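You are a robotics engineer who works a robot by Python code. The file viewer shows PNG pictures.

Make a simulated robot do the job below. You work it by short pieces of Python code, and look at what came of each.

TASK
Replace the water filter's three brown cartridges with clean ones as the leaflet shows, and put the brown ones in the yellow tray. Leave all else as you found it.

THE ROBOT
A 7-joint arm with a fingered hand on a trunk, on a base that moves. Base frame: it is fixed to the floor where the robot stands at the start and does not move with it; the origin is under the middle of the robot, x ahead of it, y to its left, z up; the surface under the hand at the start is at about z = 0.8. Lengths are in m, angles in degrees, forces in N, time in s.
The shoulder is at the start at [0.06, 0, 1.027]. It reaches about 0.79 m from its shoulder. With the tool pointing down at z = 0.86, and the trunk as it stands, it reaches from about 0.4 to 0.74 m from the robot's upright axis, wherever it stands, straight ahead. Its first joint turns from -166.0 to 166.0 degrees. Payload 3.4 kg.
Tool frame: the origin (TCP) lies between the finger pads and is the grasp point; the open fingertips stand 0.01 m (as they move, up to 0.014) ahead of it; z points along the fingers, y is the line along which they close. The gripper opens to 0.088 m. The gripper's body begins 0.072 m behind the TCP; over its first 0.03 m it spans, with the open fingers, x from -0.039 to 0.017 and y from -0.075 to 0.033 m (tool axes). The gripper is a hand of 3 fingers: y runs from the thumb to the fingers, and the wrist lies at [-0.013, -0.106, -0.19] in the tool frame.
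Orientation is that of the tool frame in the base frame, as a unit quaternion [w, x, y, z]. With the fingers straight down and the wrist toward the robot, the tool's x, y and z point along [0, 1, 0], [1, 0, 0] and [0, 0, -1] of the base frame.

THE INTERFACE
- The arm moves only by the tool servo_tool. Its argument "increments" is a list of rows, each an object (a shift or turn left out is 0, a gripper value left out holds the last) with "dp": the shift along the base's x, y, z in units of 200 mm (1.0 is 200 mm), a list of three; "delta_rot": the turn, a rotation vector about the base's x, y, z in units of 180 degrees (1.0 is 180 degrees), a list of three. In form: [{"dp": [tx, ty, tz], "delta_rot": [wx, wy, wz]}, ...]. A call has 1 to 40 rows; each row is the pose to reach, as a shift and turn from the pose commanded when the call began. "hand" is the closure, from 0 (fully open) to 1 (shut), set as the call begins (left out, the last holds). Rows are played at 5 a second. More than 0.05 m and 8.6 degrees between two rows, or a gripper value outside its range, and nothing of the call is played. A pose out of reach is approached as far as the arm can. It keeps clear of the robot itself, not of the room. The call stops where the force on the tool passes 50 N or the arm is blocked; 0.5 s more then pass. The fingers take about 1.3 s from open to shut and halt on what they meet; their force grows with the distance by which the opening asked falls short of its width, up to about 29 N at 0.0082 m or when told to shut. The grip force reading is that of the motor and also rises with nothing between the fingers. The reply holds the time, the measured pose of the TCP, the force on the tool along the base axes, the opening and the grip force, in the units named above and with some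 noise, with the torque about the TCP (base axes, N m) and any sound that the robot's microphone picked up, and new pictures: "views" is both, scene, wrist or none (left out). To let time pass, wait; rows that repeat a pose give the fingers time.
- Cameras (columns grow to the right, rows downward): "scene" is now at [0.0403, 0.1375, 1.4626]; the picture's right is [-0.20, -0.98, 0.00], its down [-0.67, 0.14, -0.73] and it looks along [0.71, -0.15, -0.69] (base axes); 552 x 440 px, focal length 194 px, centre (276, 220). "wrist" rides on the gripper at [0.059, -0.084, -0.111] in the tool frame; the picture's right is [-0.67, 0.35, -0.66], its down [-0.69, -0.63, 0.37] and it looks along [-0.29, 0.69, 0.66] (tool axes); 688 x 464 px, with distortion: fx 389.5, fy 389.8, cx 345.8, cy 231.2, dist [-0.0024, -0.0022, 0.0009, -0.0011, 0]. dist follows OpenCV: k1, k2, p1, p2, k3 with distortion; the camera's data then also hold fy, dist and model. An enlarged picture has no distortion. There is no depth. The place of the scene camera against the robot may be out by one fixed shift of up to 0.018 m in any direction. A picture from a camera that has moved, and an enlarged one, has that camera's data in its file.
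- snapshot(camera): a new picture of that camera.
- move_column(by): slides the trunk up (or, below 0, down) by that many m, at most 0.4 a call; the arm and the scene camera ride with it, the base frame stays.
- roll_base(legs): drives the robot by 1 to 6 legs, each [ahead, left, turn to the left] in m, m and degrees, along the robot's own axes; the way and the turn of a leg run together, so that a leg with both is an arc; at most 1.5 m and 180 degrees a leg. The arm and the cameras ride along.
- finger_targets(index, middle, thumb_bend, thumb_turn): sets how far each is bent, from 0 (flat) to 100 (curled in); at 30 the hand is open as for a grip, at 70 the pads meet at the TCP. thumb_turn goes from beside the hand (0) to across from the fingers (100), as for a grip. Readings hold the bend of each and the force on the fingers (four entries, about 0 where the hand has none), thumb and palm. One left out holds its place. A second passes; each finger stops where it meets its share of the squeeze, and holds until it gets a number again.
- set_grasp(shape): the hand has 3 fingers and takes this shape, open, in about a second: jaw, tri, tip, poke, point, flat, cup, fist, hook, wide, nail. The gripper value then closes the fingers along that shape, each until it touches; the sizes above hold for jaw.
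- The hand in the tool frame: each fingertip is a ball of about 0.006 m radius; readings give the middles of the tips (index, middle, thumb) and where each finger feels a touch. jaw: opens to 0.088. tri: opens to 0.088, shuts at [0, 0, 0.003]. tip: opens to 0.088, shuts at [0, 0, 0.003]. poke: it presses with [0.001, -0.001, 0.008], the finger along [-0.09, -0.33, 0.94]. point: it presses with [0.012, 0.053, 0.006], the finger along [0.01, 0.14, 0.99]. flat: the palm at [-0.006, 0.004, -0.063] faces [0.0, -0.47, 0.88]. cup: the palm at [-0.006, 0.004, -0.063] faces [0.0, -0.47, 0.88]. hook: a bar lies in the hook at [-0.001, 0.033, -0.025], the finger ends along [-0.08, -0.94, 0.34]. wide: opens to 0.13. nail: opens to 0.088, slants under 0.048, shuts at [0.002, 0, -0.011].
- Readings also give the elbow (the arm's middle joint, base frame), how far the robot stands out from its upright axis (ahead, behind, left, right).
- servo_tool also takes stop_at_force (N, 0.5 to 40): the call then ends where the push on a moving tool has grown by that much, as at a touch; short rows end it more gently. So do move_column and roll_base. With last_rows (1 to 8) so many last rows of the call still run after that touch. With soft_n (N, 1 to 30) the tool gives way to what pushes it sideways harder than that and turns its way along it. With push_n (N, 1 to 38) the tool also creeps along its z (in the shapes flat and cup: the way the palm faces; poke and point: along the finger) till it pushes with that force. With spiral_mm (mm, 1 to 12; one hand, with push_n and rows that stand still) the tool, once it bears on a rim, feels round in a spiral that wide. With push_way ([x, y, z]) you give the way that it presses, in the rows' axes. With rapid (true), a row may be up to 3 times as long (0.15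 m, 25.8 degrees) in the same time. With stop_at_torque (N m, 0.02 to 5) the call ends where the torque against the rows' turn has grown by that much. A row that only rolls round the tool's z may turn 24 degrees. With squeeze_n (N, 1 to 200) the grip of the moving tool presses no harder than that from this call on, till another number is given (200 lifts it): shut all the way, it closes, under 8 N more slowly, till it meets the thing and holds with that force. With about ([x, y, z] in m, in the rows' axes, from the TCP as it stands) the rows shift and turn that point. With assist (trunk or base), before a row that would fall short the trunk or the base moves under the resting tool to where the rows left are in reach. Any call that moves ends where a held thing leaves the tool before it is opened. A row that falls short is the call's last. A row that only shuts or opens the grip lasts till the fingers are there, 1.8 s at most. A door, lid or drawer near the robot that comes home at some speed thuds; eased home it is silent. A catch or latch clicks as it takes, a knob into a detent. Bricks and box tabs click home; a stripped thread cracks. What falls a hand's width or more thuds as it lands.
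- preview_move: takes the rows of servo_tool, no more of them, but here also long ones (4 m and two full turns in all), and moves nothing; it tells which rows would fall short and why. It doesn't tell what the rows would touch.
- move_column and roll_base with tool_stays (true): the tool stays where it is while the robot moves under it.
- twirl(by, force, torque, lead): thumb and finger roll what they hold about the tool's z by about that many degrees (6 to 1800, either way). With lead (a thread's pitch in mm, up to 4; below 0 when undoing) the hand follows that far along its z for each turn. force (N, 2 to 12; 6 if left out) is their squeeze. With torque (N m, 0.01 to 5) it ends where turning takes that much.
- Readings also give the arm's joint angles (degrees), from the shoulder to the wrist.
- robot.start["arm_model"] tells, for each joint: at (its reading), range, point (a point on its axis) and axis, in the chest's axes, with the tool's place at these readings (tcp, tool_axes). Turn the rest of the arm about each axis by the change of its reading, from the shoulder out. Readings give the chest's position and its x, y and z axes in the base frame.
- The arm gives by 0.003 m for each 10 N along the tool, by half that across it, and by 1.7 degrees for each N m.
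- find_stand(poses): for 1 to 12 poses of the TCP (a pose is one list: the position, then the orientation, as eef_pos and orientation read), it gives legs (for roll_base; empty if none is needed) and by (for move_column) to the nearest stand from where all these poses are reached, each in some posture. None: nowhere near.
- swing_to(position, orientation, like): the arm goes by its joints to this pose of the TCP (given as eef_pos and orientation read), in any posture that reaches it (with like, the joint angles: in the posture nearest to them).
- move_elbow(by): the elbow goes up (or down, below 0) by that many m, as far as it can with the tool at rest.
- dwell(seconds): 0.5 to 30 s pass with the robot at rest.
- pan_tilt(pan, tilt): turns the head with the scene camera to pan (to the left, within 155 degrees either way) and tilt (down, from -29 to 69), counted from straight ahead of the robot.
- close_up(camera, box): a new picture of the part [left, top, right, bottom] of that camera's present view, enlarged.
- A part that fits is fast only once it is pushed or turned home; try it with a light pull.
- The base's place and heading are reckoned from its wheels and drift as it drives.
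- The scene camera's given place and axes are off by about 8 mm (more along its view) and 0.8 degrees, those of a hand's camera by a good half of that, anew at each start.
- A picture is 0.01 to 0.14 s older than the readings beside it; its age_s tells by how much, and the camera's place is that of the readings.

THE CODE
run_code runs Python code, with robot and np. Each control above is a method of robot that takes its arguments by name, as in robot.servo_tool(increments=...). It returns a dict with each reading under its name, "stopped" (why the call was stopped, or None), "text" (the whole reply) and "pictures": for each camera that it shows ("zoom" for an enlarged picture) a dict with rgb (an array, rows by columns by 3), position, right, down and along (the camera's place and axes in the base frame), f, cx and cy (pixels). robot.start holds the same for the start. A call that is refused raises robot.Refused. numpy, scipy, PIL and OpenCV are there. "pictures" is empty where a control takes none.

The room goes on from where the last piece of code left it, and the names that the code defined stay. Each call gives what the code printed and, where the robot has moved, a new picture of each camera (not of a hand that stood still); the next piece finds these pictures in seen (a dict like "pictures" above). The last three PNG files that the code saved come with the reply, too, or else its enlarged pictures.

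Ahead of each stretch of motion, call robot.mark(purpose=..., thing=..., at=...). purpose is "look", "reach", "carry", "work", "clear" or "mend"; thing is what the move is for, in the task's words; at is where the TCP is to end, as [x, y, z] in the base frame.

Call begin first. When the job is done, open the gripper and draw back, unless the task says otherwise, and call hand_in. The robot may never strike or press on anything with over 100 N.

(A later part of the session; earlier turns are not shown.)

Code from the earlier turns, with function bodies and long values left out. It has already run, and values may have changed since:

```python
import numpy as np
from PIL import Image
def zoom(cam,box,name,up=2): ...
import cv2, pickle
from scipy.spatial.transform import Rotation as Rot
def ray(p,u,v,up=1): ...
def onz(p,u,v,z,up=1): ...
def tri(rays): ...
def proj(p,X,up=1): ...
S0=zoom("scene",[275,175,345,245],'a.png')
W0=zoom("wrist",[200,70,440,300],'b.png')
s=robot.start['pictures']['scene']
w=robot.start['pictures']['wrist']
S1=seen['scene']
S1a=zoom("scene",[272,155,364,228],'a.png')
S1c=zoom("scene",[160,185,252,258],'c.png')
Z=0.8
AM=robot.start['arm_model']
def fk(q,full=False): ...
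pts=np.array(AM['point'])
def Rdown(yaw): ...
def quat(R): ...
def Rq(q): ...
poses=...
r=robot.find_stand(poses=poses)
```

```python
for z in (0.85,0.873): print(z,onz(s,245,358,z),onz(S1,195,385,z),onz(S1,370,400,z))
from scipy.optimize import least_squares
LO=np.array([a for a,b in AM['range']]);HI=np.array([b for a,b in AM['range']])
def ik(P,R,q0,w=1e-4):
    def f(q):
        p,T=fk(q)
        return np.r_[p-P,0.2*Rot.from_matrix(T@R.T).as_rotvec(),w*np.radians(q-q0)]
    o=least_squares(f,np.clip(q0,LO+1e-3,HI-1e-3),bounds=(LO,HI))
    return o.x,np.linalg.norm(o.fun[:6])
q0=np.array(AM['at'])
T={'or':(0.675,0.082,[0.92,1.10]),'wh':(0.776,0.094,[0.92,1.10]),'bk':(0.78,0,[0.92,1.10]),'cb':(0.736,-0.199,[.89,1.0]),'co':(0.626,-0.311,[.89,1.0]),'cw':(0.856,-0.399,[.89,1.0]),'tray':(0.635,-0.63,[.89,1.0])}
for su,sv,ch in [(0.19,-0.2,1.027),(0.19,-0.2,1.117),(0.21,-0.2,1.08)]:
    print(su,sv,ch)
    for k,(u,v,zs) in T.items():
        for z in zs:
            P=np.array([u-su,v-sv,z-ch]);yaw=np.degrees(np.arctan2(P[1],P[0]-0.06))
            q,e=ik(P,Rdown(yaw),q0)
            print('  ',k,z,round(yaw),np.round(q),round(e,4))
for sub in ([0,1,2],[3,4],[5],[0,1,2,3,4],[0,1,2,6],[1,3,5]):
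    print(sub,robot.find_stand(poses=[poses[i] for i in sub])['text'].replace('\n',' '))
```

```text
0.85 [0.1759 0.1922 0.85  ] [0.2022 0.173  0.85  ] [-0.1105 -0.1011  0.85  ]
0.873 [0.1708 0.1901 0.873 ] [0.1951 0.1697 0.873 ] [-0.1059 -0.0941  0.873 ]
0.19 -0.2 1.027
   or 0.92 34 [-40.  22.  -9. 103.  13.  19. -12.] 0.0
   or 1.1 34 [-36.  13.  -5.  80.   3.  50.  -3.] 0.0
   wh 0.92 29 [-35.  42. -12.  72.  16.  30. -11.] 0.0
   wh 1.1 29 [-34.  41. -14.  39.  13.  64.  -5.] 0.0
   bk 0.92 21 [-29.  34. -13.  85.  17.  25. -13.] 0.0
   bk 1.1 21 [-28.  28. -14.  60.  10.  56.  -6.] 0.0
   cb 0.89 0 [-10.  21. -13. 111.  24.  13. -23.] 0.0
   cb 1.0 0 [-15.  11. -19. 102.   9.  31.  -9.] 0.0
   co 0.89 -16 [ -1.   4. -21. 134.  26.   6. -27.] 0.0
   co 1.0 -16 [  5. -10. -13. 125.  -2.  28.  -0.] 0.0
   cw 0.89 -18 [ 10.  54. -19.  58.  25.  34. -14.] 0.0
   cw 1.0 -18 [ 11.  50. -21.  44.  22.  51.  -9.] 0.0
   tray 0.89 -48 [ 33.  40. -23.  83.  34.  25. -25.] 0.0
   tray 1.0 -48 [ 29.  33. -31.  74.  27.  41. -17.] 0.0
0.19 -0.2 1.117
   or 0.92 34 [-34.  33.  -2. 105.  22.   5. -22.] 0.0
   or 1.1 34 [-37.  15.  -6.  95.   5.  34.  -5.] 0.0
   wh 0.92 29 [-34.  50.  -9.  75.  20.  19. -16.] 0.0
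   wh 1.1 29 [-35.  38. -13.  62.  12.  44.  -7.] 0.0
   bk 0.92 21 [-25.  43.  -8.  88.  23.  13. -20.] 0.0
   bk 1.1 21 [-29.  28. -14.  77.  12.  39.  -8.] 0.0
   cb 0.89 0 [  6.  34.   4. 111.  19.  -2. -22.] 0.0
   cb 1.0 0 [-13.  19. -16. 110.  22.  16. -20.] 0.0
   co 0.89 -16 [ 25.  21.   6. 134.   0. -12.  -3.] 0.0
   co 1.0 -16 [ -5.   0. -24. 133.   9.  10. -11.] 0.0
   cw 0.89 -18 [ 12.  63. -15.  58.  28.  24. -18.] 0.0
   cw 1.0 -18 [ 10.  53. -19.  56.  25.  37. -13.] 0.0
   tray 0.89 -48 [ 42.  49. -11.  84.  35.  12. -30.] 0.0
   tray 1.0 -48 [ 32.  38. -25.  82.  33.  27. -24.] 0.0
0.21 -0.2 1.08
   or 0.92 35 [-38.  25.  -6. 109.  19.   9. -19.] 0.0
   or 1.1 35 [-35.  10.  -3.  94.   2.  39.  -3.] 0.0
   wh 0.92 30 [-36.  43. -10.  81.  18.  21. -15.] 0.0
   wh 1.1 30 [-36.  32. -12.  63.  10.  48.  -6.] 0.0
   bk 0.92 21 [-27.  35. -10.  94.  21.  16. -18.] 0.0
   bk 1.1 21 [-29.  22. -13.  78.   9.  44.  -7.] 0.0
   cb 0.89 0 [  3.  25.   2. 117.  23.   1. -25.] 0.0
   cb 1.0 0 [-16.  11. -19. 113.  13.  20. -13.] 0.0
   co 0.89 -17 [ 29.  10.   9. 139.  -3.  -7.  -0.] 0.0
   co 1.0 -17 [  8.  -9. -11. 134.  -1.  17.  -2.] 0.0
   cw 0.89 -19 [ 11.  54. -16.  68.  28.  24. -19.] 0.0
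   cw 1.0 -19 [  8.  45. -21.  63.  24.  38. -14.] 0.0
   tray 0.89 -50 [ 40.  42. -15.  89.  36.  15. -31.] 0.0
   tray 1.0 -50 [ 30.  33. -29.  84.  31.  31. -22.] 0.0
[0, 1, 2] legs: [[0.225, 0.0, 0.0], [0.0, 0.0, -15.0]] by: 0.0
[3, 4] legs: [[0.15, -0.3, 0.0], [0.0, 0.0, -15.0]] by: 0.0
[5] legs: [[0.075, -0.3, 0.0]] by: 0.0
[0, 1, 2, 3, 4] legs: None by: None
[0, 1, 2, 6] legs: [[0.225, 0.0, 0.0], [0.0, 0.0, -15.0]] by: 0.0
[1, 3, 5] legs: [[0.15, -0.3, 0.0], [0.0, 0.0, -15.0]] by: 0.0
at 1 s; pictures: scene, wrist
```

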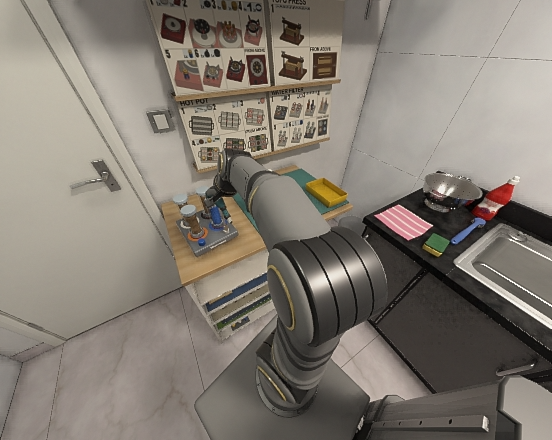

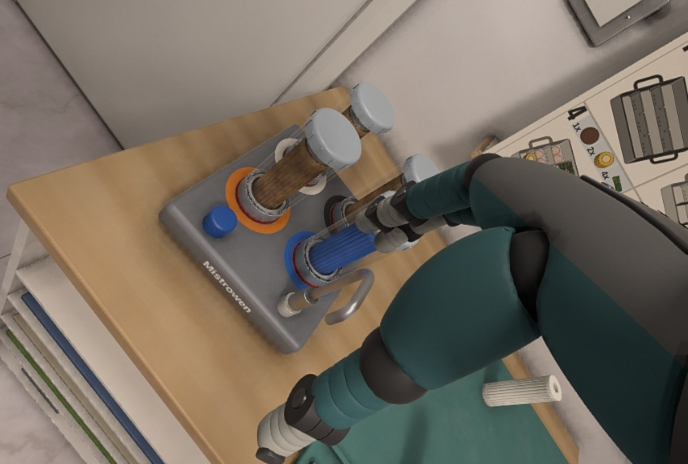

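```python
robot.mark(purpose="reach", thing="water filter", at=[0.548,-0.466,1.069])
r=robot.roll_base(legs=[[0.173,-0.223,-14.3]])
print(r['text'])
S2=r['pictures']['scene']
robot.mark(purpose="look", thing="water filter", at=[0.548,-0.466,1.069])
r=robot.pan_tilt(pan=0,tilt=48)
print({k:v for k,v in r['pictures']['scene'].items() if k!='rgb'})
```

```text
time_s: 3.6
eef_pos: [0.5463, -0.4697, 1.0684]
orientation: [0.0, 0.793, 0.609, 0.001]
ft_force: [0.2, -1.1, 0.7]
moment: [0.0, 0.03, 0.01]
gripper_width: 0.0876
gripper_force: 0.1
shape: jaw
bend: [30.0, 30.0, 30.0, 97.0]
finger forces: [0.1, 0.0, 0.0, 0.0, 0.0, 0.0]
fingertips: [[0.0058, 0.049, 0.0023], [-0.0094, 0.05, 0.0024], [0.0004, -0.0496, 0.001]]
joint angles: [-1.6, -8.6, -23.8, 109.7, 14.6, 44.5, -30.3]
elbow: [0.191, -0.2694, 1.2887]
trunk travel left (down, up): [-0.5, 0.09]
robot x, y, heading: [0.1427, -0.247, -15.0]
stands out: [0.511, 0.276, 0.28, 0.27]
chest position: [0.1434, -0.2441, 1.0263]
chest axes: [[0.9664, -0.2569, 0.0005], [0.2569, 0.9664, -0.0003], [-0.0004, 0.0004, 1.0]]
head pan, tilt: [-45.1, 43.0]
{'position': array([ 0.2203, -0.0998,  1.4543]), 'right': array([-0.2563, -0.9666,  0.0004]), 'down': array([-0.719 ,  0.1904, -0.6684]), 'along': array([ 0.646 , -0.1716, -0.7438]), 'f': 193.9, 'cx': 276.0, 'cy': 220.0, 'age_s': 0.038}
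at 5 s; pictures: scene, wrist
```

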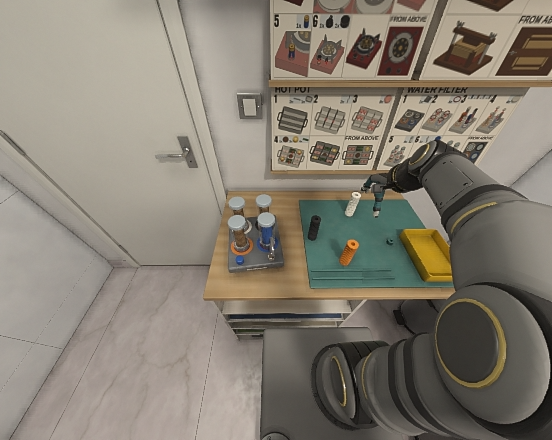

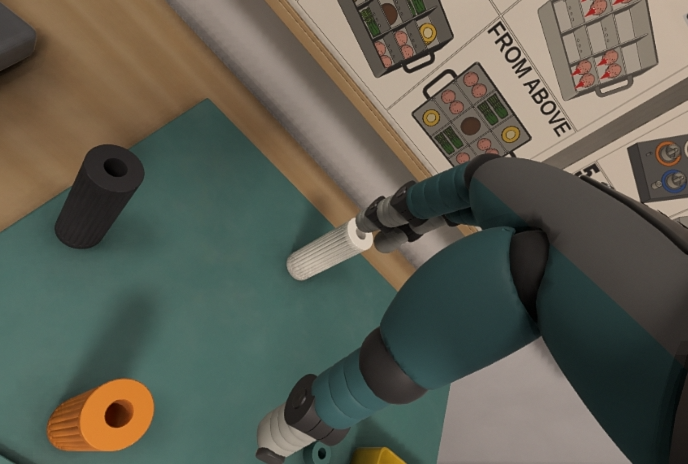

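```python
S3=seen['scene'];W3=seen['wrist']
S3a=zoom("scene",[210,195,302,268],'a.png')
S3b=zoom("scene",[295,185,387,258],'b.png')
S3c=zoom("scene",[325,215,460,295],'c.png')
```

```text
at 5 s; pictures: a.png, b.png, c.png
```

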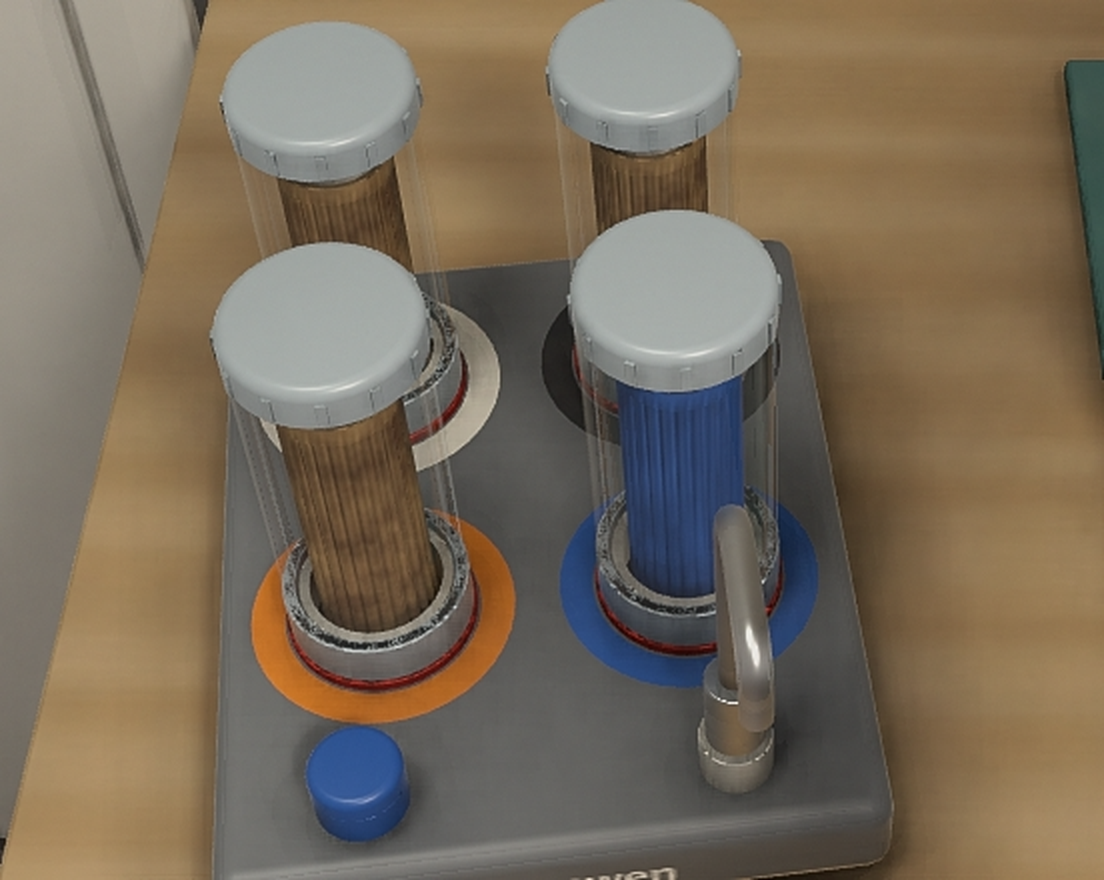

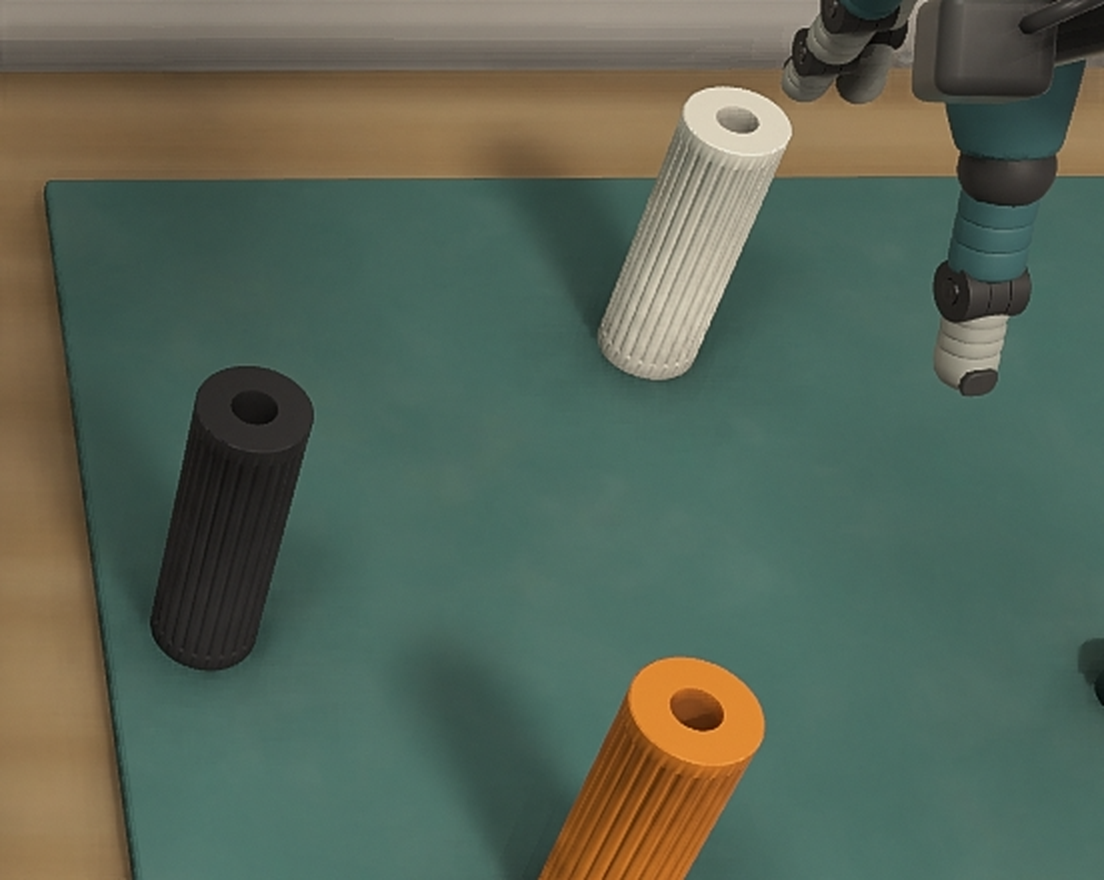

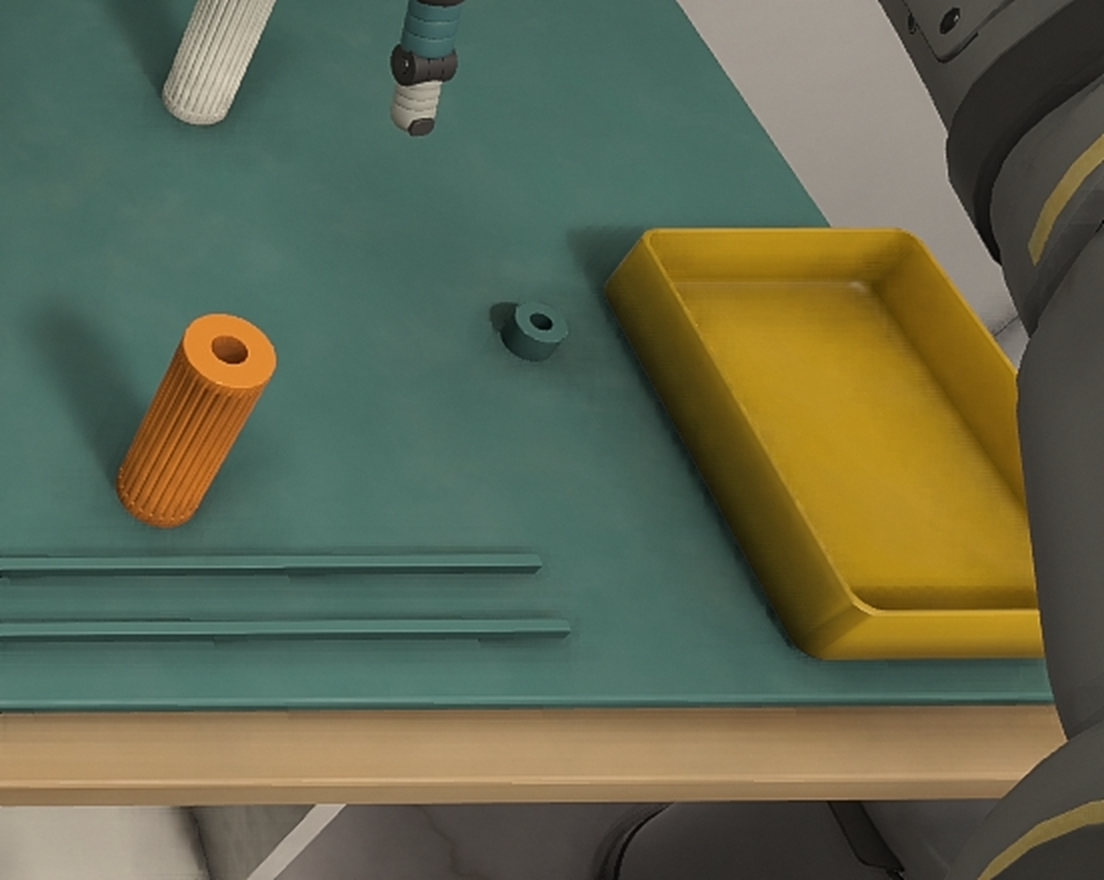

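```python
W3a=zoom("wrist",[20,130,200,260],'a.png',up=1)
W3b=zoom("wrist",[20,340,200,464],'b.png',up=1)
W3c=zoom("wrist",[265,180,435,295],'c.png',up=1)
print({k:v for k,v in W3.items() if k!='rgb'})
print({k:v for k,v in W3a.items() if k!='rgb'})
print({k:v for k,v in r.items() if k not in('pictures','text')})
```

```text
{'position': array([ 0.4789, -0.3912,  1.1798]), 'right': array([ 0.1654, -0.7362,  0.6562]), 'down': array([-0.7838, -0.502 , -0.3656]), 'along': array([ 0.5985, -0.454 , -0.66  ]), 'f': 389.5, 'cx': 345.8, 'cy': 231.2, 'fy': 389.8, 'dist': array([-0.0024, -0.0022,  0.0009, -0.0011,  0.    ]), 'model': 'radial', 'age_s': 0.022}
{'position': array([ 0.4789, -0.3912,  1.1798]), 'right': array([ 0.1654, -0.7362,  0.6562]), 'down': array([-0.7838, -0.502 , -0.3656]), 'along': array([ 0.5985, -0.454 , -0.66  ]), 'f': 1370.7, 'cx': 1174.0, 'cy': 357.5, 'age_s': 0.022}
{'stopped': None, 'time_s': 5.1, 'eef_pos': [0.5463, -0.4694, 1.0685], 'orientation': [0.0, 0.793, 0.609, 0.001], 'ft_force': [0.1, -0.8, 0.2], 'moment': [-0.01, -0.02, 0.0], 'gripper_width': 0.0876, 'gripper_force': 0.1, 'shape': 'jaw', 'bend': [30.0, 30.0, 30.0, 97.0], 'finger forces': [0.0, 0.1, 0.1, 0.1, 0.0, 0.1], 'fingertips': [[0.0058, 0.049, 0.0023], [-0.0094, 0.05, 0.0024], [0.0004, -0.0496, 0.001]], 'joint angles': [-1.6, -8.6, -23.8, 109.7, 14.6, 44.5, -30.3], 'elbow': [0.191, -0.2694, 1.2887], 'trunk travel left (down, up)': [-0.5, 0.09], 'robot x, y, heading': [0.1426, -0.2468, -15.0], 'stands out': [0.511, 0.276, 0.28, 0.27], 'chest position': [0.1433, -0.2438, 1.0263], 'chest axes': [[0.9665, -0.2568, 0.0005], [0.2568, 0.9665, -0.0004], [-0.0004, 0.0005, 1.0]], 'head pan, tilt': [0.0, 48.1]}
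at 5 s; pictures: a.png, b.png, c.png
```

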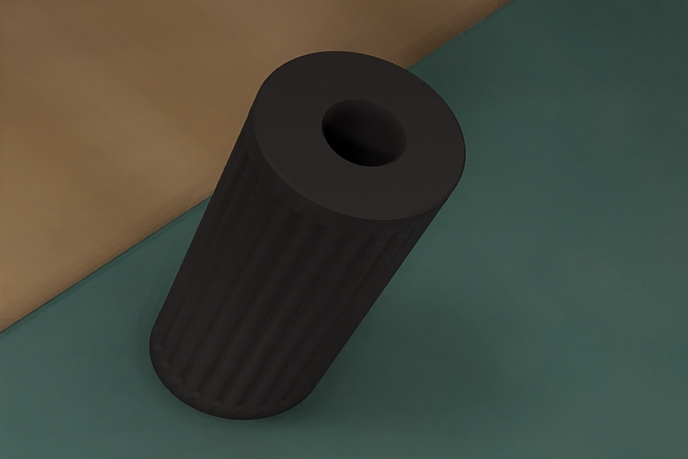

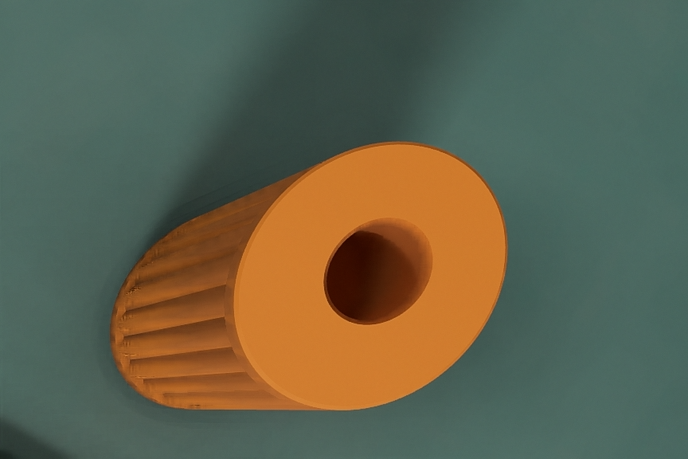

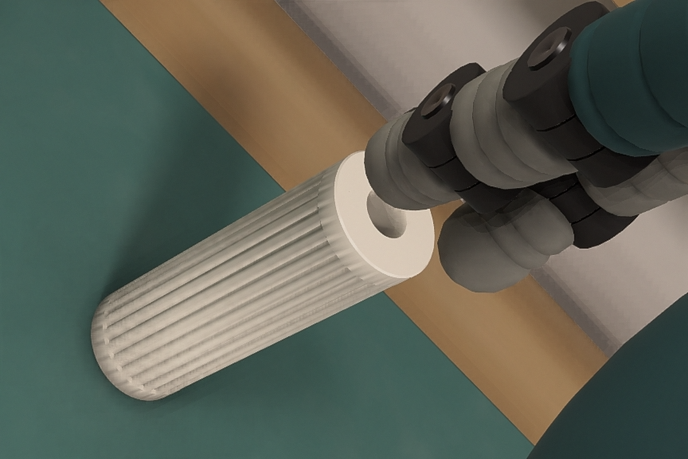

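```python
print('black top',tri([ray(S3b,254,408,2),ray(W3a,363,133)]))
print('orange top',tri([ray(S3b,697,709,2),ray(W3b,377,270)]))
print('white top',tri([ray(S3b,737,120,2),ray(W3c,386,214)]))
print('black bot',tri([ray(S3b,203,628,2),ray(W3a,232,357)]))
print('mat corner',tri([ray(S3b,48,183,2),ray(W3,208,99)]))
print('cap or',tri([ray(S3a,321,318,2),ray(S0,393,265,2),ray(S1c,342,295,2)]),tri([ray(S3a,321,318,2),ray(W0,750,262,2)]))
print('cap wh',tri([ray(S3a,321,88,2),ray(S0,350,110,2),ray(S1c,243,160,2)]),tri([ray(S3a,321,88,2),ray(W0,910,140,2)]))
print('cap bk',tri([ray(S3a,643,57,2),ray(S0,615,101,2)]))
print('ring or',tri([ray(S3a,383,612,2),ray(S0,364,572,2),ray(S1c,452,590,2)]))
from scipy.ndimage import map_coordinates, gaussian_filter
from PIL import ImageDraw
def circ(c,r,a=None):
    if a is None: a=np.linspace(0,2*np.pi,120)
    return np.stack([c[0]+r*np.cos(a),c[1]+r*np.sin(a),np.full(len(a),c[2])],1)
def overlay(p,curves,name,up=2,pts=None):
    im=Image.fromarray(p['rgb']);im=im.resize((im.width*up,im.height*up),Image.LANCZOS);d=ImageDraw.Draw(im)
    for c in curves:
        uv=proj(p,c,up)
        if len(uv)==1: d.ellipse([uv[0,0]-2,uv[0,1]-2,uv[0,0]+2,uv[0,1]+2],fill=(255,0,255))
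        else: d.line([tuple(x) for x in uv],fill=(255,0,255),width=1)
    if pts is not None:
        for u,v in pts:
            u=(u+.5)*up-.5;v=(v+.5)*up-.5;d.ellipse([u-1.5,v-1.5,u+1.5,v+1.5],fill=(0,255,0))
    if name: im.save(name)
    return im
```

```text
black top (array([ 0.6534, -0.3729,  0.9124]), [0.003758675989702301, 0.003758675989702309])
orange top (array([ 0.5099, -0.4432,  0.9254]), [0.003342936962927034, 0.003342936962927153])
white top (array([ 0.7766, -0.6284,  0.8705]), [0.004829172885401452, 0.004829172885401465])
black bot (array([ 0.6481, -0.3714,  0.8041]), [0.005154738541755995, 0.005154738541756052])
mat corner (array([ 0.9033, -0.4035,  0.7807]), [0.0037416957937145435, 0.0037416957937144142])
cap or (array([ 0.6582, -0.0831,  0.9838]), [0.0016857054994864557, 0.002279030336722877, 0.0009499014331918383]) (array([ 0.6619, -0.0878,  0.9739]), [0.004972803205595584, 0.004972803205595543])
cap wh (array([ 0.7513, -0.0942,  0.983 ]), [0.002258027882955074, 0.0022800574335616907, 0.0004512135812710463]) (array([ 0.752 , -0.1   ,  0.9765]), [0.005449225314513734, 0.005449225314513799])
cap bk (array([ 0.7425, -0.1904,  0.9801]), [0.001697870083990044, 0.0016978700839902934])
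ring or (array([ 0.6559, -0.0812,  0.848 ]), [0.002055625202689938, 0.0013382479418386725, 0.0007604963360327055])
at 5 s; pictures: none, as the robot has not moved
```

```python
from scipy.spatial import ConvexHull
def rays(p,uv):
    uv=np.asarray(uv,float)
    if p.get('dist') is not None:
        K=np.array([[p['f'],0,p['cx']],[0,p.get('fy',p['f']),p['cy']],[0,0,1]])
        xy=cv2.undistortPoints(uv[:,None,:],K,np.array(p['dist'],float))[:,0]
    else: xy=(uv-[p['cx'],p['cy']])/p['f']
    d=np.c_[xy,np.ones(len(xy))];return d/np.linalg.norm(d,axis=1,keepdims=True)
def camR(p):
    M=np.stack([p['right'],p['down'],p['along']],1);U,_,V=np.linalg.svd(M);return U@V
# shape: (kind,x,y,ztop,h,r,fillet[,ax,ay tilt])
def sres(sh,o,D):
    kind,x,y,zt,h,r,fl=sh[:7]
    o=o-np.array([x,y,zt])
    if len(sh)>7:
        Rt=Rot.from_rotvec([-sh[8],sh[7],0]).as_matrix();o=o@Rt;D=D@Rt
    if kind=='c':
        t=-o[2]/D[:,2];P=o+D*t[:,None];rr=np.hypot(P[:,0],P[:,1])
        tx=np.stack([-P[:,1]/rr,P[:,0]/rr,0*rr],1);n=np.cross(tx,D);n/=np.linalg.norm(n,axis=1,keepdims=True)
        return (rr-r)*np.abs(n[:,0]*P[:,0]+n[:,1]*P[:,1])/rr/t
    t0=(np.array([0,0,-h/2])-o)@D.T;L=np.hypot(h/2,r)+0.01
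    a=t0-L;b=t0+L
    def sdf(t):
        P=o+D*t[:,None];q1=np.hypot(P[:,0],P[:,1])-(r-fl);q2=np.abs(P[:,2]+h/2)-(h/2-fl)
        return np.hypot(np.maximum(q1,0),np.maximum(q2,0))+np.minimum(np.maximum(q1,q2),0)-fl
    for i in range(32):
        m1=a+(b-a)*.382;m2=a+(b-a)*.618;k=sdf(m1)<sdf(m2);b=np.where(k,m2,b);a=np.where(k,a,m1)
    t=(a+b)/2;return sdf(t)/t
def outline(sh,p,n=100):
    kind,x,y,zt,h,r,fl=sh[:7]
    if kind=='c': P=circ([0,0,0],r,np.linspace(0,2*np.pi,180,endpoint=False))
    else:
        P=[]
        for b in np.linspace(0,np.pi/2,5):
            rr=r-fl+fl*np.cos(b);dz=fl-fl*np.sin(b)
            P+= [circ([0,0,-dz],rr),circ([0,0,-h+dz],rr)]
        P=np.concatenate(P)
    if len(sh)>7: P=P@Rot.from_rotvec([-sh[8],sh[7],0]).as_matrix().T
    uv=proj(p,P+[x,y,zt]);H=uv[ConvexHull(uv).vertices];H=np.r_[H,H[:1]]
    d=np.r_[0,np.cumsum(np.linalg.norm(np.diff(H,axis=0),axis=1))];s_=np.linspace(0,d[-1],n,endpoint=False)
    g=lambda s: np.stack([np.interp(s%d[-1],d,H[:,0]),np.interp(s%d[-1],d,H[:,1])],1)
    Q=g(s_);t=g(s_+2)-g(s_-2);t/=np.linalg.norm(t,axis=1,keepdims=True);N=np.stack([t[:,1],-t[:,0]],1)
    return Q,N
def edges(p,Q,N,w,thr=3.0,mask=None):
    if '_g' not in p: p['_g']=gaussian_filter(p['rgb'].astype(float),(0.7,0.7,0))
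    g=p['_g'];ss=np.arange(-w-1,w+1.01,0.25);out=[]
    for q,n in zip(Q,N):
        if not(3<q[0]<g.shape[1]-4 and 3<q[1]<g.shape[0]-4): continue
        if mask is not None and not mask(q,n): continue
        t=np.array([-n[1],n[0]]);prof=0
        for k in (-1.5,0,1.5):
            X=q+ss[:,None]*n+k*t
            prof=prof+np.stack([map_coordinates(g[...,c],[X[:,1],X[:,0]],order=1,mode='nearest') for c in range(3)],1)/3
        gr=np.linalg.norm(prof[4:]-prof[:-4],axis=1);sm=ss[2:-2]
        i=np.argmax(gr*np.exp(-0.5*(sm/(w*1.0))**2))
        while 0<i<len(gr)-1 and max(gr[i-1],gr[i+1])>gr[i]: i+=1 if gr[i+1]>gr[i-1] else -1
        if i<2 or i>len(gr)-3 or gr[i]<thr: continue
        ww=np.maximum(gr[i-2:i+3]-gr[i]*.7,0);out.append(q+n*(ww@sm[i-2:i+3])/ww.sum())
    return np.array(out).reshape(-1,2)
def localfit(p,sh,free=(1,2,5),ws=(8,5,3,2),mask=None,n=100,thr=3.0):
    sh=list(sh);o=np.array(p['position']);Rc=camR(p)
    for w in ws:
        Q,N=outline(sh,p,n);E=edges(p,Q,N,w,thr,mask)
        if len(E)<6: return sh,E,9
        D=rays(p,E)@Rc.T;x0=np.array([sh[i] for i in free])
        def f(x):
            s2=list(sh)
            for i,v in zip(free,x): s2[i]=v
            return np.r_[sres(s2,o,D)*p['f'],(x-x0)*20]
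        so=least_squares(f,x0,loss='cauchy',f_scale=max(0.5,w/5),x_scale=1e-3,diff_step=None)
        for i,v in zip(free,so.x): sh[i]=v
    res=so.fun[:len(E)];k=np.abs(res)<1.0
    return sh,E[k],float(np.sqrt(np.mean(res[k]**2)))
def show(p,shs,name,E=None,up=2):
    im=Image.fromarray(p['rgb']);im=im.resize((im.width*up,im.height*up),Image.LANCZOS);d=ImageDraw.Draw(im)
    for sh in shs:
        Q,_=outline(sh,p,200);Q=(Q+.5)*up-.5;d.line([tuple(x) for x in np.r_[Q,Q[:1]]],fill=(255,0,255),width=1)
    if E is not None:
        for u,v in (np.asarray(E)+.5)*up-.5: d.ellipse([u-1.5,v-1.5,u+1.5,v+1.5],fill=(0,255,0))
    if name: im.save(name)
    return im
OBS=[]  # (pic,cam,epoch,viewid,feature,edgepoints)
def seed(p,kind,u,v,z,h,r,fl,up):
    c=onz(p,u,v,z,up);return [kind,c[0],c[1],z,h,r,fl]
def batch(p,cam,ep,vid,items,name,up):
    shs=[];Es=[]
    for feat,sh,free in items:
        sh,E,e=localfit(p,sh,free);shs.append(sh);Es.append(E)
        print(vid,feat,np.round(sh[1:],4),len(E),round(e,2))
        OBS.append([p,cam,ep,vid,feat,E])
    return show(p,shs,name,np.concatenate(Es))
cap=lambda p,u,v,up=2:seed(p,'s',u,v,0.975,0.012,0.0275,0.003,up)
ring=lambda p,u,v,up=2:seed(p,'c',u,v,0.835,0,0.0400,0,up)
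batch(S3a,'scene',1,'S3',[('cap_or',cap(S3a,321,318),(1,2,4,5)),('cap_wh',cap(S3a,321,88),(1,2,4,5)),('cap_bk',cap(S3a,643,57),(1,2,4,5)),('cap_bl',cap(S3a,675,285),(1,2,4,5)),('ring_or',ring(S3a,383,608),(1,2,5)),('ring_bl',ring(S3a,689,575),(1,2,5))],'a.png',2)
cart=lambda p,u,v,up=2:seed(p,'s',u,v,0.912,0.107,0.0175,0.0007,up)
batch(S3b,'scene',1,'S3',[('new_bk',cart(S3b,254,408),(1,2,4,5)),('new_wh',cart(S3b,737,120),(1,2,4,5)),('new_or',cart(S3b,697,709),(1,2,5))],'b.png',2)
batch(W0,'wrist',0,'W0',[('cap_or',cap(W0,755,262),(1,2,4,5)),('cap_wh',cap(W0,908,140),(1,2,4,5)),('ring_or',ring(W0,445,515),(1,2,5)),('ring_bl',ring(W0,672,765),(1,2,5))],'c.png',2)
```

```text
S3 cap_or [ 0.6657 -0.0826  0.975   0.0155  0.0293  0.003 ] 90 0.25
S3 cap_wh [ 0.7607 -0.0944  0.975   0.0157  0.0292  0.003 ] 94 0.27
S3 cap_bk [ 0.7478 -0.1922  0.975   0.0155  0.0292  0.003 ] 74 0.3
S3 cap_bl [ 0.6531 -0.1803  0.975   0.0153  0.0293  0.003 ] 91 0.24
S3 ring_or [ 0.6639 -0.0823  0.835   0.      0.0419  0.    ] 88 0.22
S3 ring_bl [ 0.6515 -0.1796  0.835   0.      0.0418  0.    ] 77 0.24
S3 new_bk [ 0.6589 -0.3733  0.912   0.116   0.0185  0.0007] 100 0.17
S3 new_wh [ 0.7436 -0.5931  0.912   0.1158  0.0185  0.0007] 99 0.21
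S3 new_or [ 0.5195 -0.4491  0.912   0.107   0.0186  0.0007] 68 0.2
W0 cap_or [ 0.6624 -0.0934  0.975   0.0152  0.029   0.003 ] 96 0.31
W0 cap_wh [ 0.755  -0.1059  0.975   0.0146  0.029   0.003 ] 88 0.27
W0 ring_or [ 0.6605 -0.093   0.835   0.      0.0415  0.    ] 77 0.21
W0 ring_bl [ 0.6473 -0.1888  0.835   0.      0.0409  0.    ] 64 0.38
at 5 s; pictures: a.png, b.png, c.png
```

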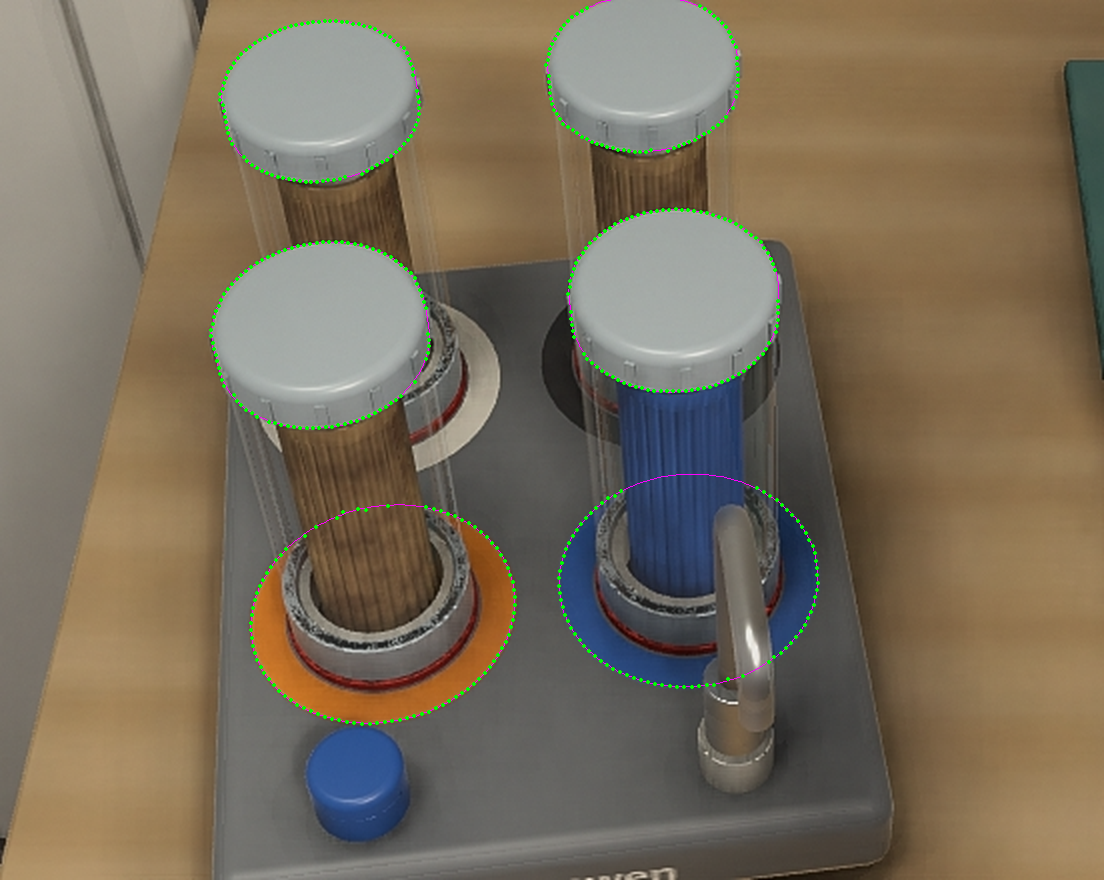

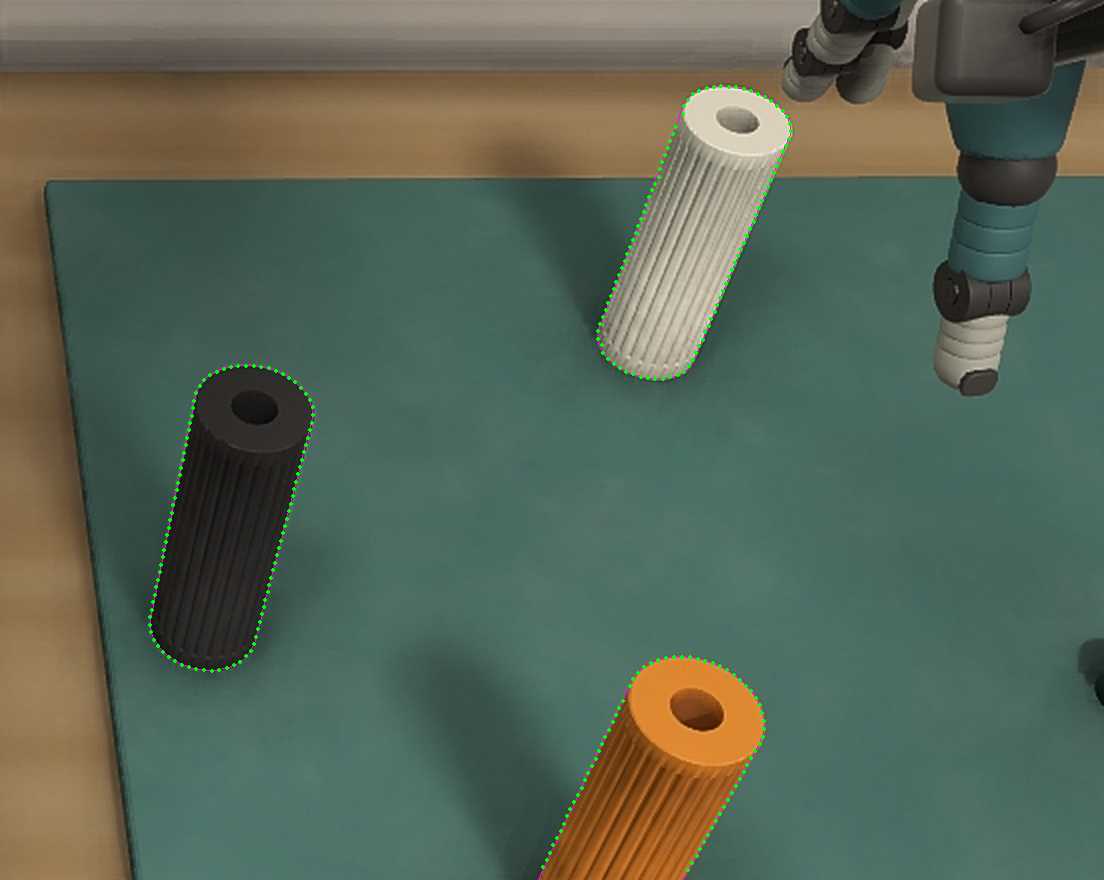

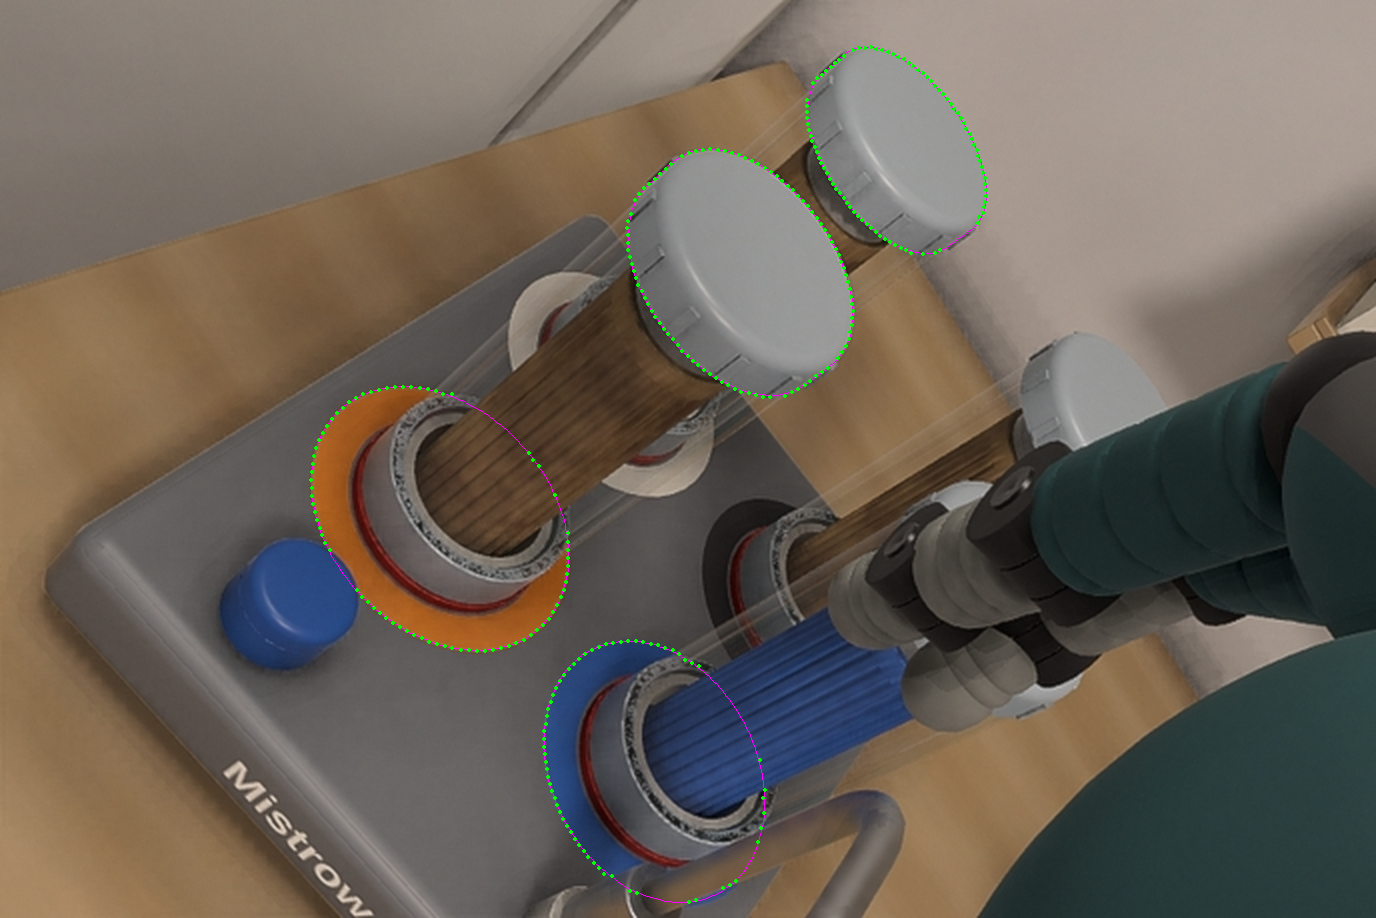

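```python
cap=lambda p,u,v,up=2:seed(p,'s',u,v,0.975,0.0155,0.029,0.003,up)
ring=lambda p,u,v,up=2:seed(p,'c',u,v,0.835,0,0.0415,0,up)
cart=lambda p,u,v,up=2:seed(p,'s',u,v,0.918,0.114,0.0183,0.0007,up)
hole=lambda p,u,v,up=2:seed(p,'c',u,v,0.918,0,0.007,0,up)
batch(S0,'scene',0,'S0',[('cap_or',cap(S0,393,262),(1,2,5)),('cap_wh',cap(S0,350,108),(1,2,5)),('cap_bk',cap(S0,615,99),(1,2,5)),('ring_or',ring(S0,364,568),(1,2,5))],None,2)
batch(S1c,'scene',0,'S1',[('cap_or',cap(S1c,340,292),(1,2,5)),('cap_wh',cap(S1c,243,156),(1,2,5)),('ring_or',ring(S1c,452,588),(1,2,5))],None,2)
i1=batch(W3a,'wrist',1,'W3',[('new_bk',cart(W3a,363,133,1),(1,2,4,5)),('hole_bk',hole(W3a,363,133,1),(1,2,5))],None,2)
i2=batch(W3b,'wrist',1,'W3',[('new_or',cart(W3b,377,270,1),(1,2,4,5)),('hole_or',hole(W3b,377,270,1),(1,2,5))],None,2)
i3=batch(W3c,'wrist',1,'W3',[('new_wh',cart(W3c,386,214,1),(1,2,4,5))],None,2)
i4=batch(S3c,'scene',1,'S3',[('new_or',cart(S3c,230,350),(1,2,4,5))],None,2)
def sheet(ims,name,w=700,cols=2):
    ims=[i.resize((w,int(i.height*w/i.width)),Image.LANCZOS) for i in ims];h=max(i.height for i in ims)
    S=Image.new('RGB',(w*cols,h*((len(ims)+cols-1)//cols)))
    for k,i in enumerate(ims): S.paste(i,((k%cols)*w,(k//cols)*h))
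    S.save(name)
sheet([i1,i2,i3,i4],'a.png')
PAR={'or_x':.66,'or_y':-.087,'wh_x':.755,'wh_y':-.1,'bk_x':.745,'bk_y':-.195,'bl_x':.65,'bl_y':-.185,'cap_z':.975,'cap_h':.0155,'cap_r':.029,'cap_f':.003,'ring_z':.835,'ring_r':.0415,
 'nbk_x':.655,'nbk_y':-.373,'nor_x':.516,'nor_y':-.447,'nwh_x':.74,'nwh_y':-.59,'new_z':.918,'new_h':.114,'new_r':.0183,'hole_r':.007}
PRI={k:(v,0.05) for k,v in PAR.items()};PRI['cap_f']=(.003,.001)
for c,(st,sr) in {'wrist':(.003,np.radians(.3)),'scene':(.006,np.radians(.5))}.items():
    for i in range(6): PAR[f'{c}{i}']=0.;PRI[f'{c}{i}']=(0,st if i<3 else sr)
for i in range(3): PAR[f'shift{i}']=0.;PRI[f'shift{i}']=(0,.008)
for i in range(3): PAR[f'odo{i}']=0.;PRI[f'odo{i}']=(0,.006 if i<2 else np.radians(.5))
CUSTOM={}
def shape(feat,P):
    if feat in CUSTOM: return CUSTOM[feat](P)
    a,b=feat.split('_')[:2]
    if a=='cap': return ['s',P[b+'_x'],P[b+'_y'],P['cap_z'],P['cap_h'],P['cap_r'],P['cap_f']]
    if a=='ring': return ['c',P[b+'_x'],P[b+'_y'],P['ring_z'],0,P['ring_r'],0]
    if a=='new': return ['s',P['n'+b+'_x'],P['n'+b+'_y'],P['new_z'],P['new_h'],P['new_r'],.0007]
    if a=='hole': return ['c',P['n'+b+'_x'],P['n'+b+'_y'],P['new_z'],0,P['hole_r'],0]
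def campose(p,cam,ep,vid,P):
    Rc=camR(p);o=np.array(p['position'],float)
    o=o+Rc@np.array([P[f'{cam}{i}'] for i in range(3)]);Rc=Rc@Rot.from_rotvec([P[f'{cam}{i}'] for i in range(3,6)]).as_matrix()
    if cam=='scene': o=o+np.array([P[f'shift{i}'] for i in range(3)])
    if vid is not None and f'{vid}_0' in P:
        o=o+np.array([P[f'{vid}_{i}'] for i in range(3)]);Rc=Rot.from_rotvec([P[f'{vid}_{i}'] for i in range(3,6)]).as_matrix()@Rc
    if ep==0:
        Rz=Rot.from_rotvec([0,0,P['odo2']]).as_matrix();o=Rz@o+[P['odo0'],P['odo1'],0];Rc=Rz@Rc
    return o,Rc
def fix(p,cam,ep=1,vid=None):
    o,Rc=campose(p,cam,ep,vid,PAR);q=dict(p);q.update(position=o,right=Rc[:,0],down=Rc[:,1],along=Rc[:,2]);return q
EXTRA=[]
class Spy(dict):
    def __getitem__(s,k): s.used.add(k);return dict.__getitem__(s,k)
def BA(iters=8,verbose=True):
    for p,cam,ep,vid,feat,E in OBS:
        if f'{vid}_0' not in PAR:
            for i in range(6): PAR[f'{vid}_{i}']=0.;PRI[f'{vid}_{i}']=(0,.0003 if i<3 else np.radians(.05))
    keys=list(PAR);ix={k:i for i,k in enumerate(keys)}
    blocks=[]
    for ob in OBS:
        p,cam,ep,vid,feat,E=ob
        if len(E)<8: continue
        Dc=rays(p,E[::2])
        def f(P,p=p,cam=cam,ep=ep,vid=vid,feat=feat,Dc=Dc):
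            o,Rc=campose(p,cam,ep,vid,P);return sres(shape(feat,P),o,Dc@Rc.T)*p['f']/1.5
        blocks.append((f,vid+':'+feat))
    for f in EXTRA: blocks.append((f,'extra'))
    for it in range(iters):
        H=np.diag([1/PRI[k][1]**2 for k in keys]);g=np.array([(PAR[k]-PRI[k][0])/PRI[k][1]**2 for k in keys]);rep=[]
        for f,nm in blocks:
            S=Spy(PAR);S.used=set();r0=np.atleast_1d(f(S));us=sorted(S.used);J=[]
            for k in us:
                Q=dict(PAR);Q[k]+=1e-5;J.append((np.atleast_1d(f(Q))-r0)/1e-5)
            J=np.array(J).T;w=1/(1+(r0/(10 if it<2 else 0.6))**2) if nm!='extra' else np.ones(len(r0));I=[ix[k] for k in us]
            H[np.ix_(I,I)]+=J.T@(J*w[:,None]);g[I]+=J.T@(w*r0);rep.append((nm,round(float(np.sqrt(np.mean(r0**2))*1.5),2)))
        dx=-np.linalg.solve(H,g)
        for k in keys: PAR[k]+=dx[ix[k]]
    sd=np.sqrt(np.diag(np.linalg.inv(H)))
    if verbose:
        print([x for x in rep if x[1]>0.6], 'median',np.median([x[1] for x in rep]))
        print(', '.join(f'{k} {PAR[k]:.4f}±{sd[ix[k]]*1000:.1f}' for k in keys if not(k[0] in 'SW' and k[1].isdigit())))
BA()
```

```text
S0 cap_or [ 0.6727 -0.0858  0.975   0.0155  0.0292  0.003 ] 95 0.27
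S0 cap_wh [ 0.7675 -0.0974  0.975   0.0155  0.0292  0.003 ] 99 0.33
S0 cap_bk [ 0.7551 -0.1952  0.975   0.0155  0.029   0.003 ] 92 0.34
S0 ring_or [ 0.67   -0.0846  0.835   0.      0.0419  0.    ] 74 0.19
S1 cap_or [ 0.6746 -0.0868  0.975   0.0155  0.0293  0.003 ] 98 0.24
S1 cap_wh [ 0.7698 -0.0985  0.975   0.0155  0.0292  0.003 ] 98 0.22
S1 ring_or [ 0.6716 -0.0857  0.835   0.      0.0419  0.    ] 71 0.26
W3 new_bk [ 0.6457 -0.3743  0.918   0.115   0.0182  0.0007] 95 0.42
W3 hole_bk [ 0.6457 -0.3744  0.918   0.      0.0072  0.    ] 98 0.2
W3 new_or [ 0.5081 -0.4473  0.918   0.1159  0.0183  0.0007] 85 0.44
W3 hole_or [ 0.5085 -0.4474  0.918   0.      0.0073  0.    ] 100 0.06
W3 new_wh [ 0.7258 -0.5904  0.918   0.1137  0.0181  0.0007] 91 0.24
S3 new_or [ 0.5164 -0.4453  0.918   0.1146  0.0184  0.0007] 99 0.18
[('W0:ring_bl', 0.8), ('W3:new_or', 0.63)] median 0.255
or_x 0.6583±3.8, or_y -0.0906±3.3, wh_x 0.7511±4.4, wh_y -0.1030±3.4, bk_x 0.7381±4.3, bk_y -0.1987±3.1, bl_x 0.6454±3.6, bl_y -0.1862±3.0, cap_z 0.9791±3.6, cap_h 0.0148±0.7, cap_r 0.0286±0.3, cap_f 0.0027±0.7, ring_z 0.8393±4.4, ring_r 0.0412±0.4, nbk_x 0.6466±3.7, nbk_y -0.3740±2.8, nor_x 0.5104±2.9, nor_y -0.4467±2.9, nwh_x 0.7276±4.4, nwh_y -0.5890±3.9, new_z 0.9211±3.8, new_h 0.1129±1.0, new_r 0.0181±0.2, hole_r 0.0072±0.1, wrist0 -0.0004±2.7, wrist1 -0.0013±2.7, wrist2 -0.0001±2.9, wrist3 0.0042±2.8, wrist4 0.0036±1.9, wrist5 -0.0011±2.8, scene0 0.0009±2.4, scene1 0.0027±4.0, scene2 0.0007±3.6, scene3 -0.0008±1.5, scene4 0.0080±3.1, scene5 0.0049±3.0, shift0 0.0042±4.1, shift1 -0.0023±3.9, shift2 -0.0026±5.2, odo0 -0.0019±2.0, odo1 0.0019±2.9, odo2 -0.0018±2.5
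at 5 s; pictures: a.png
```

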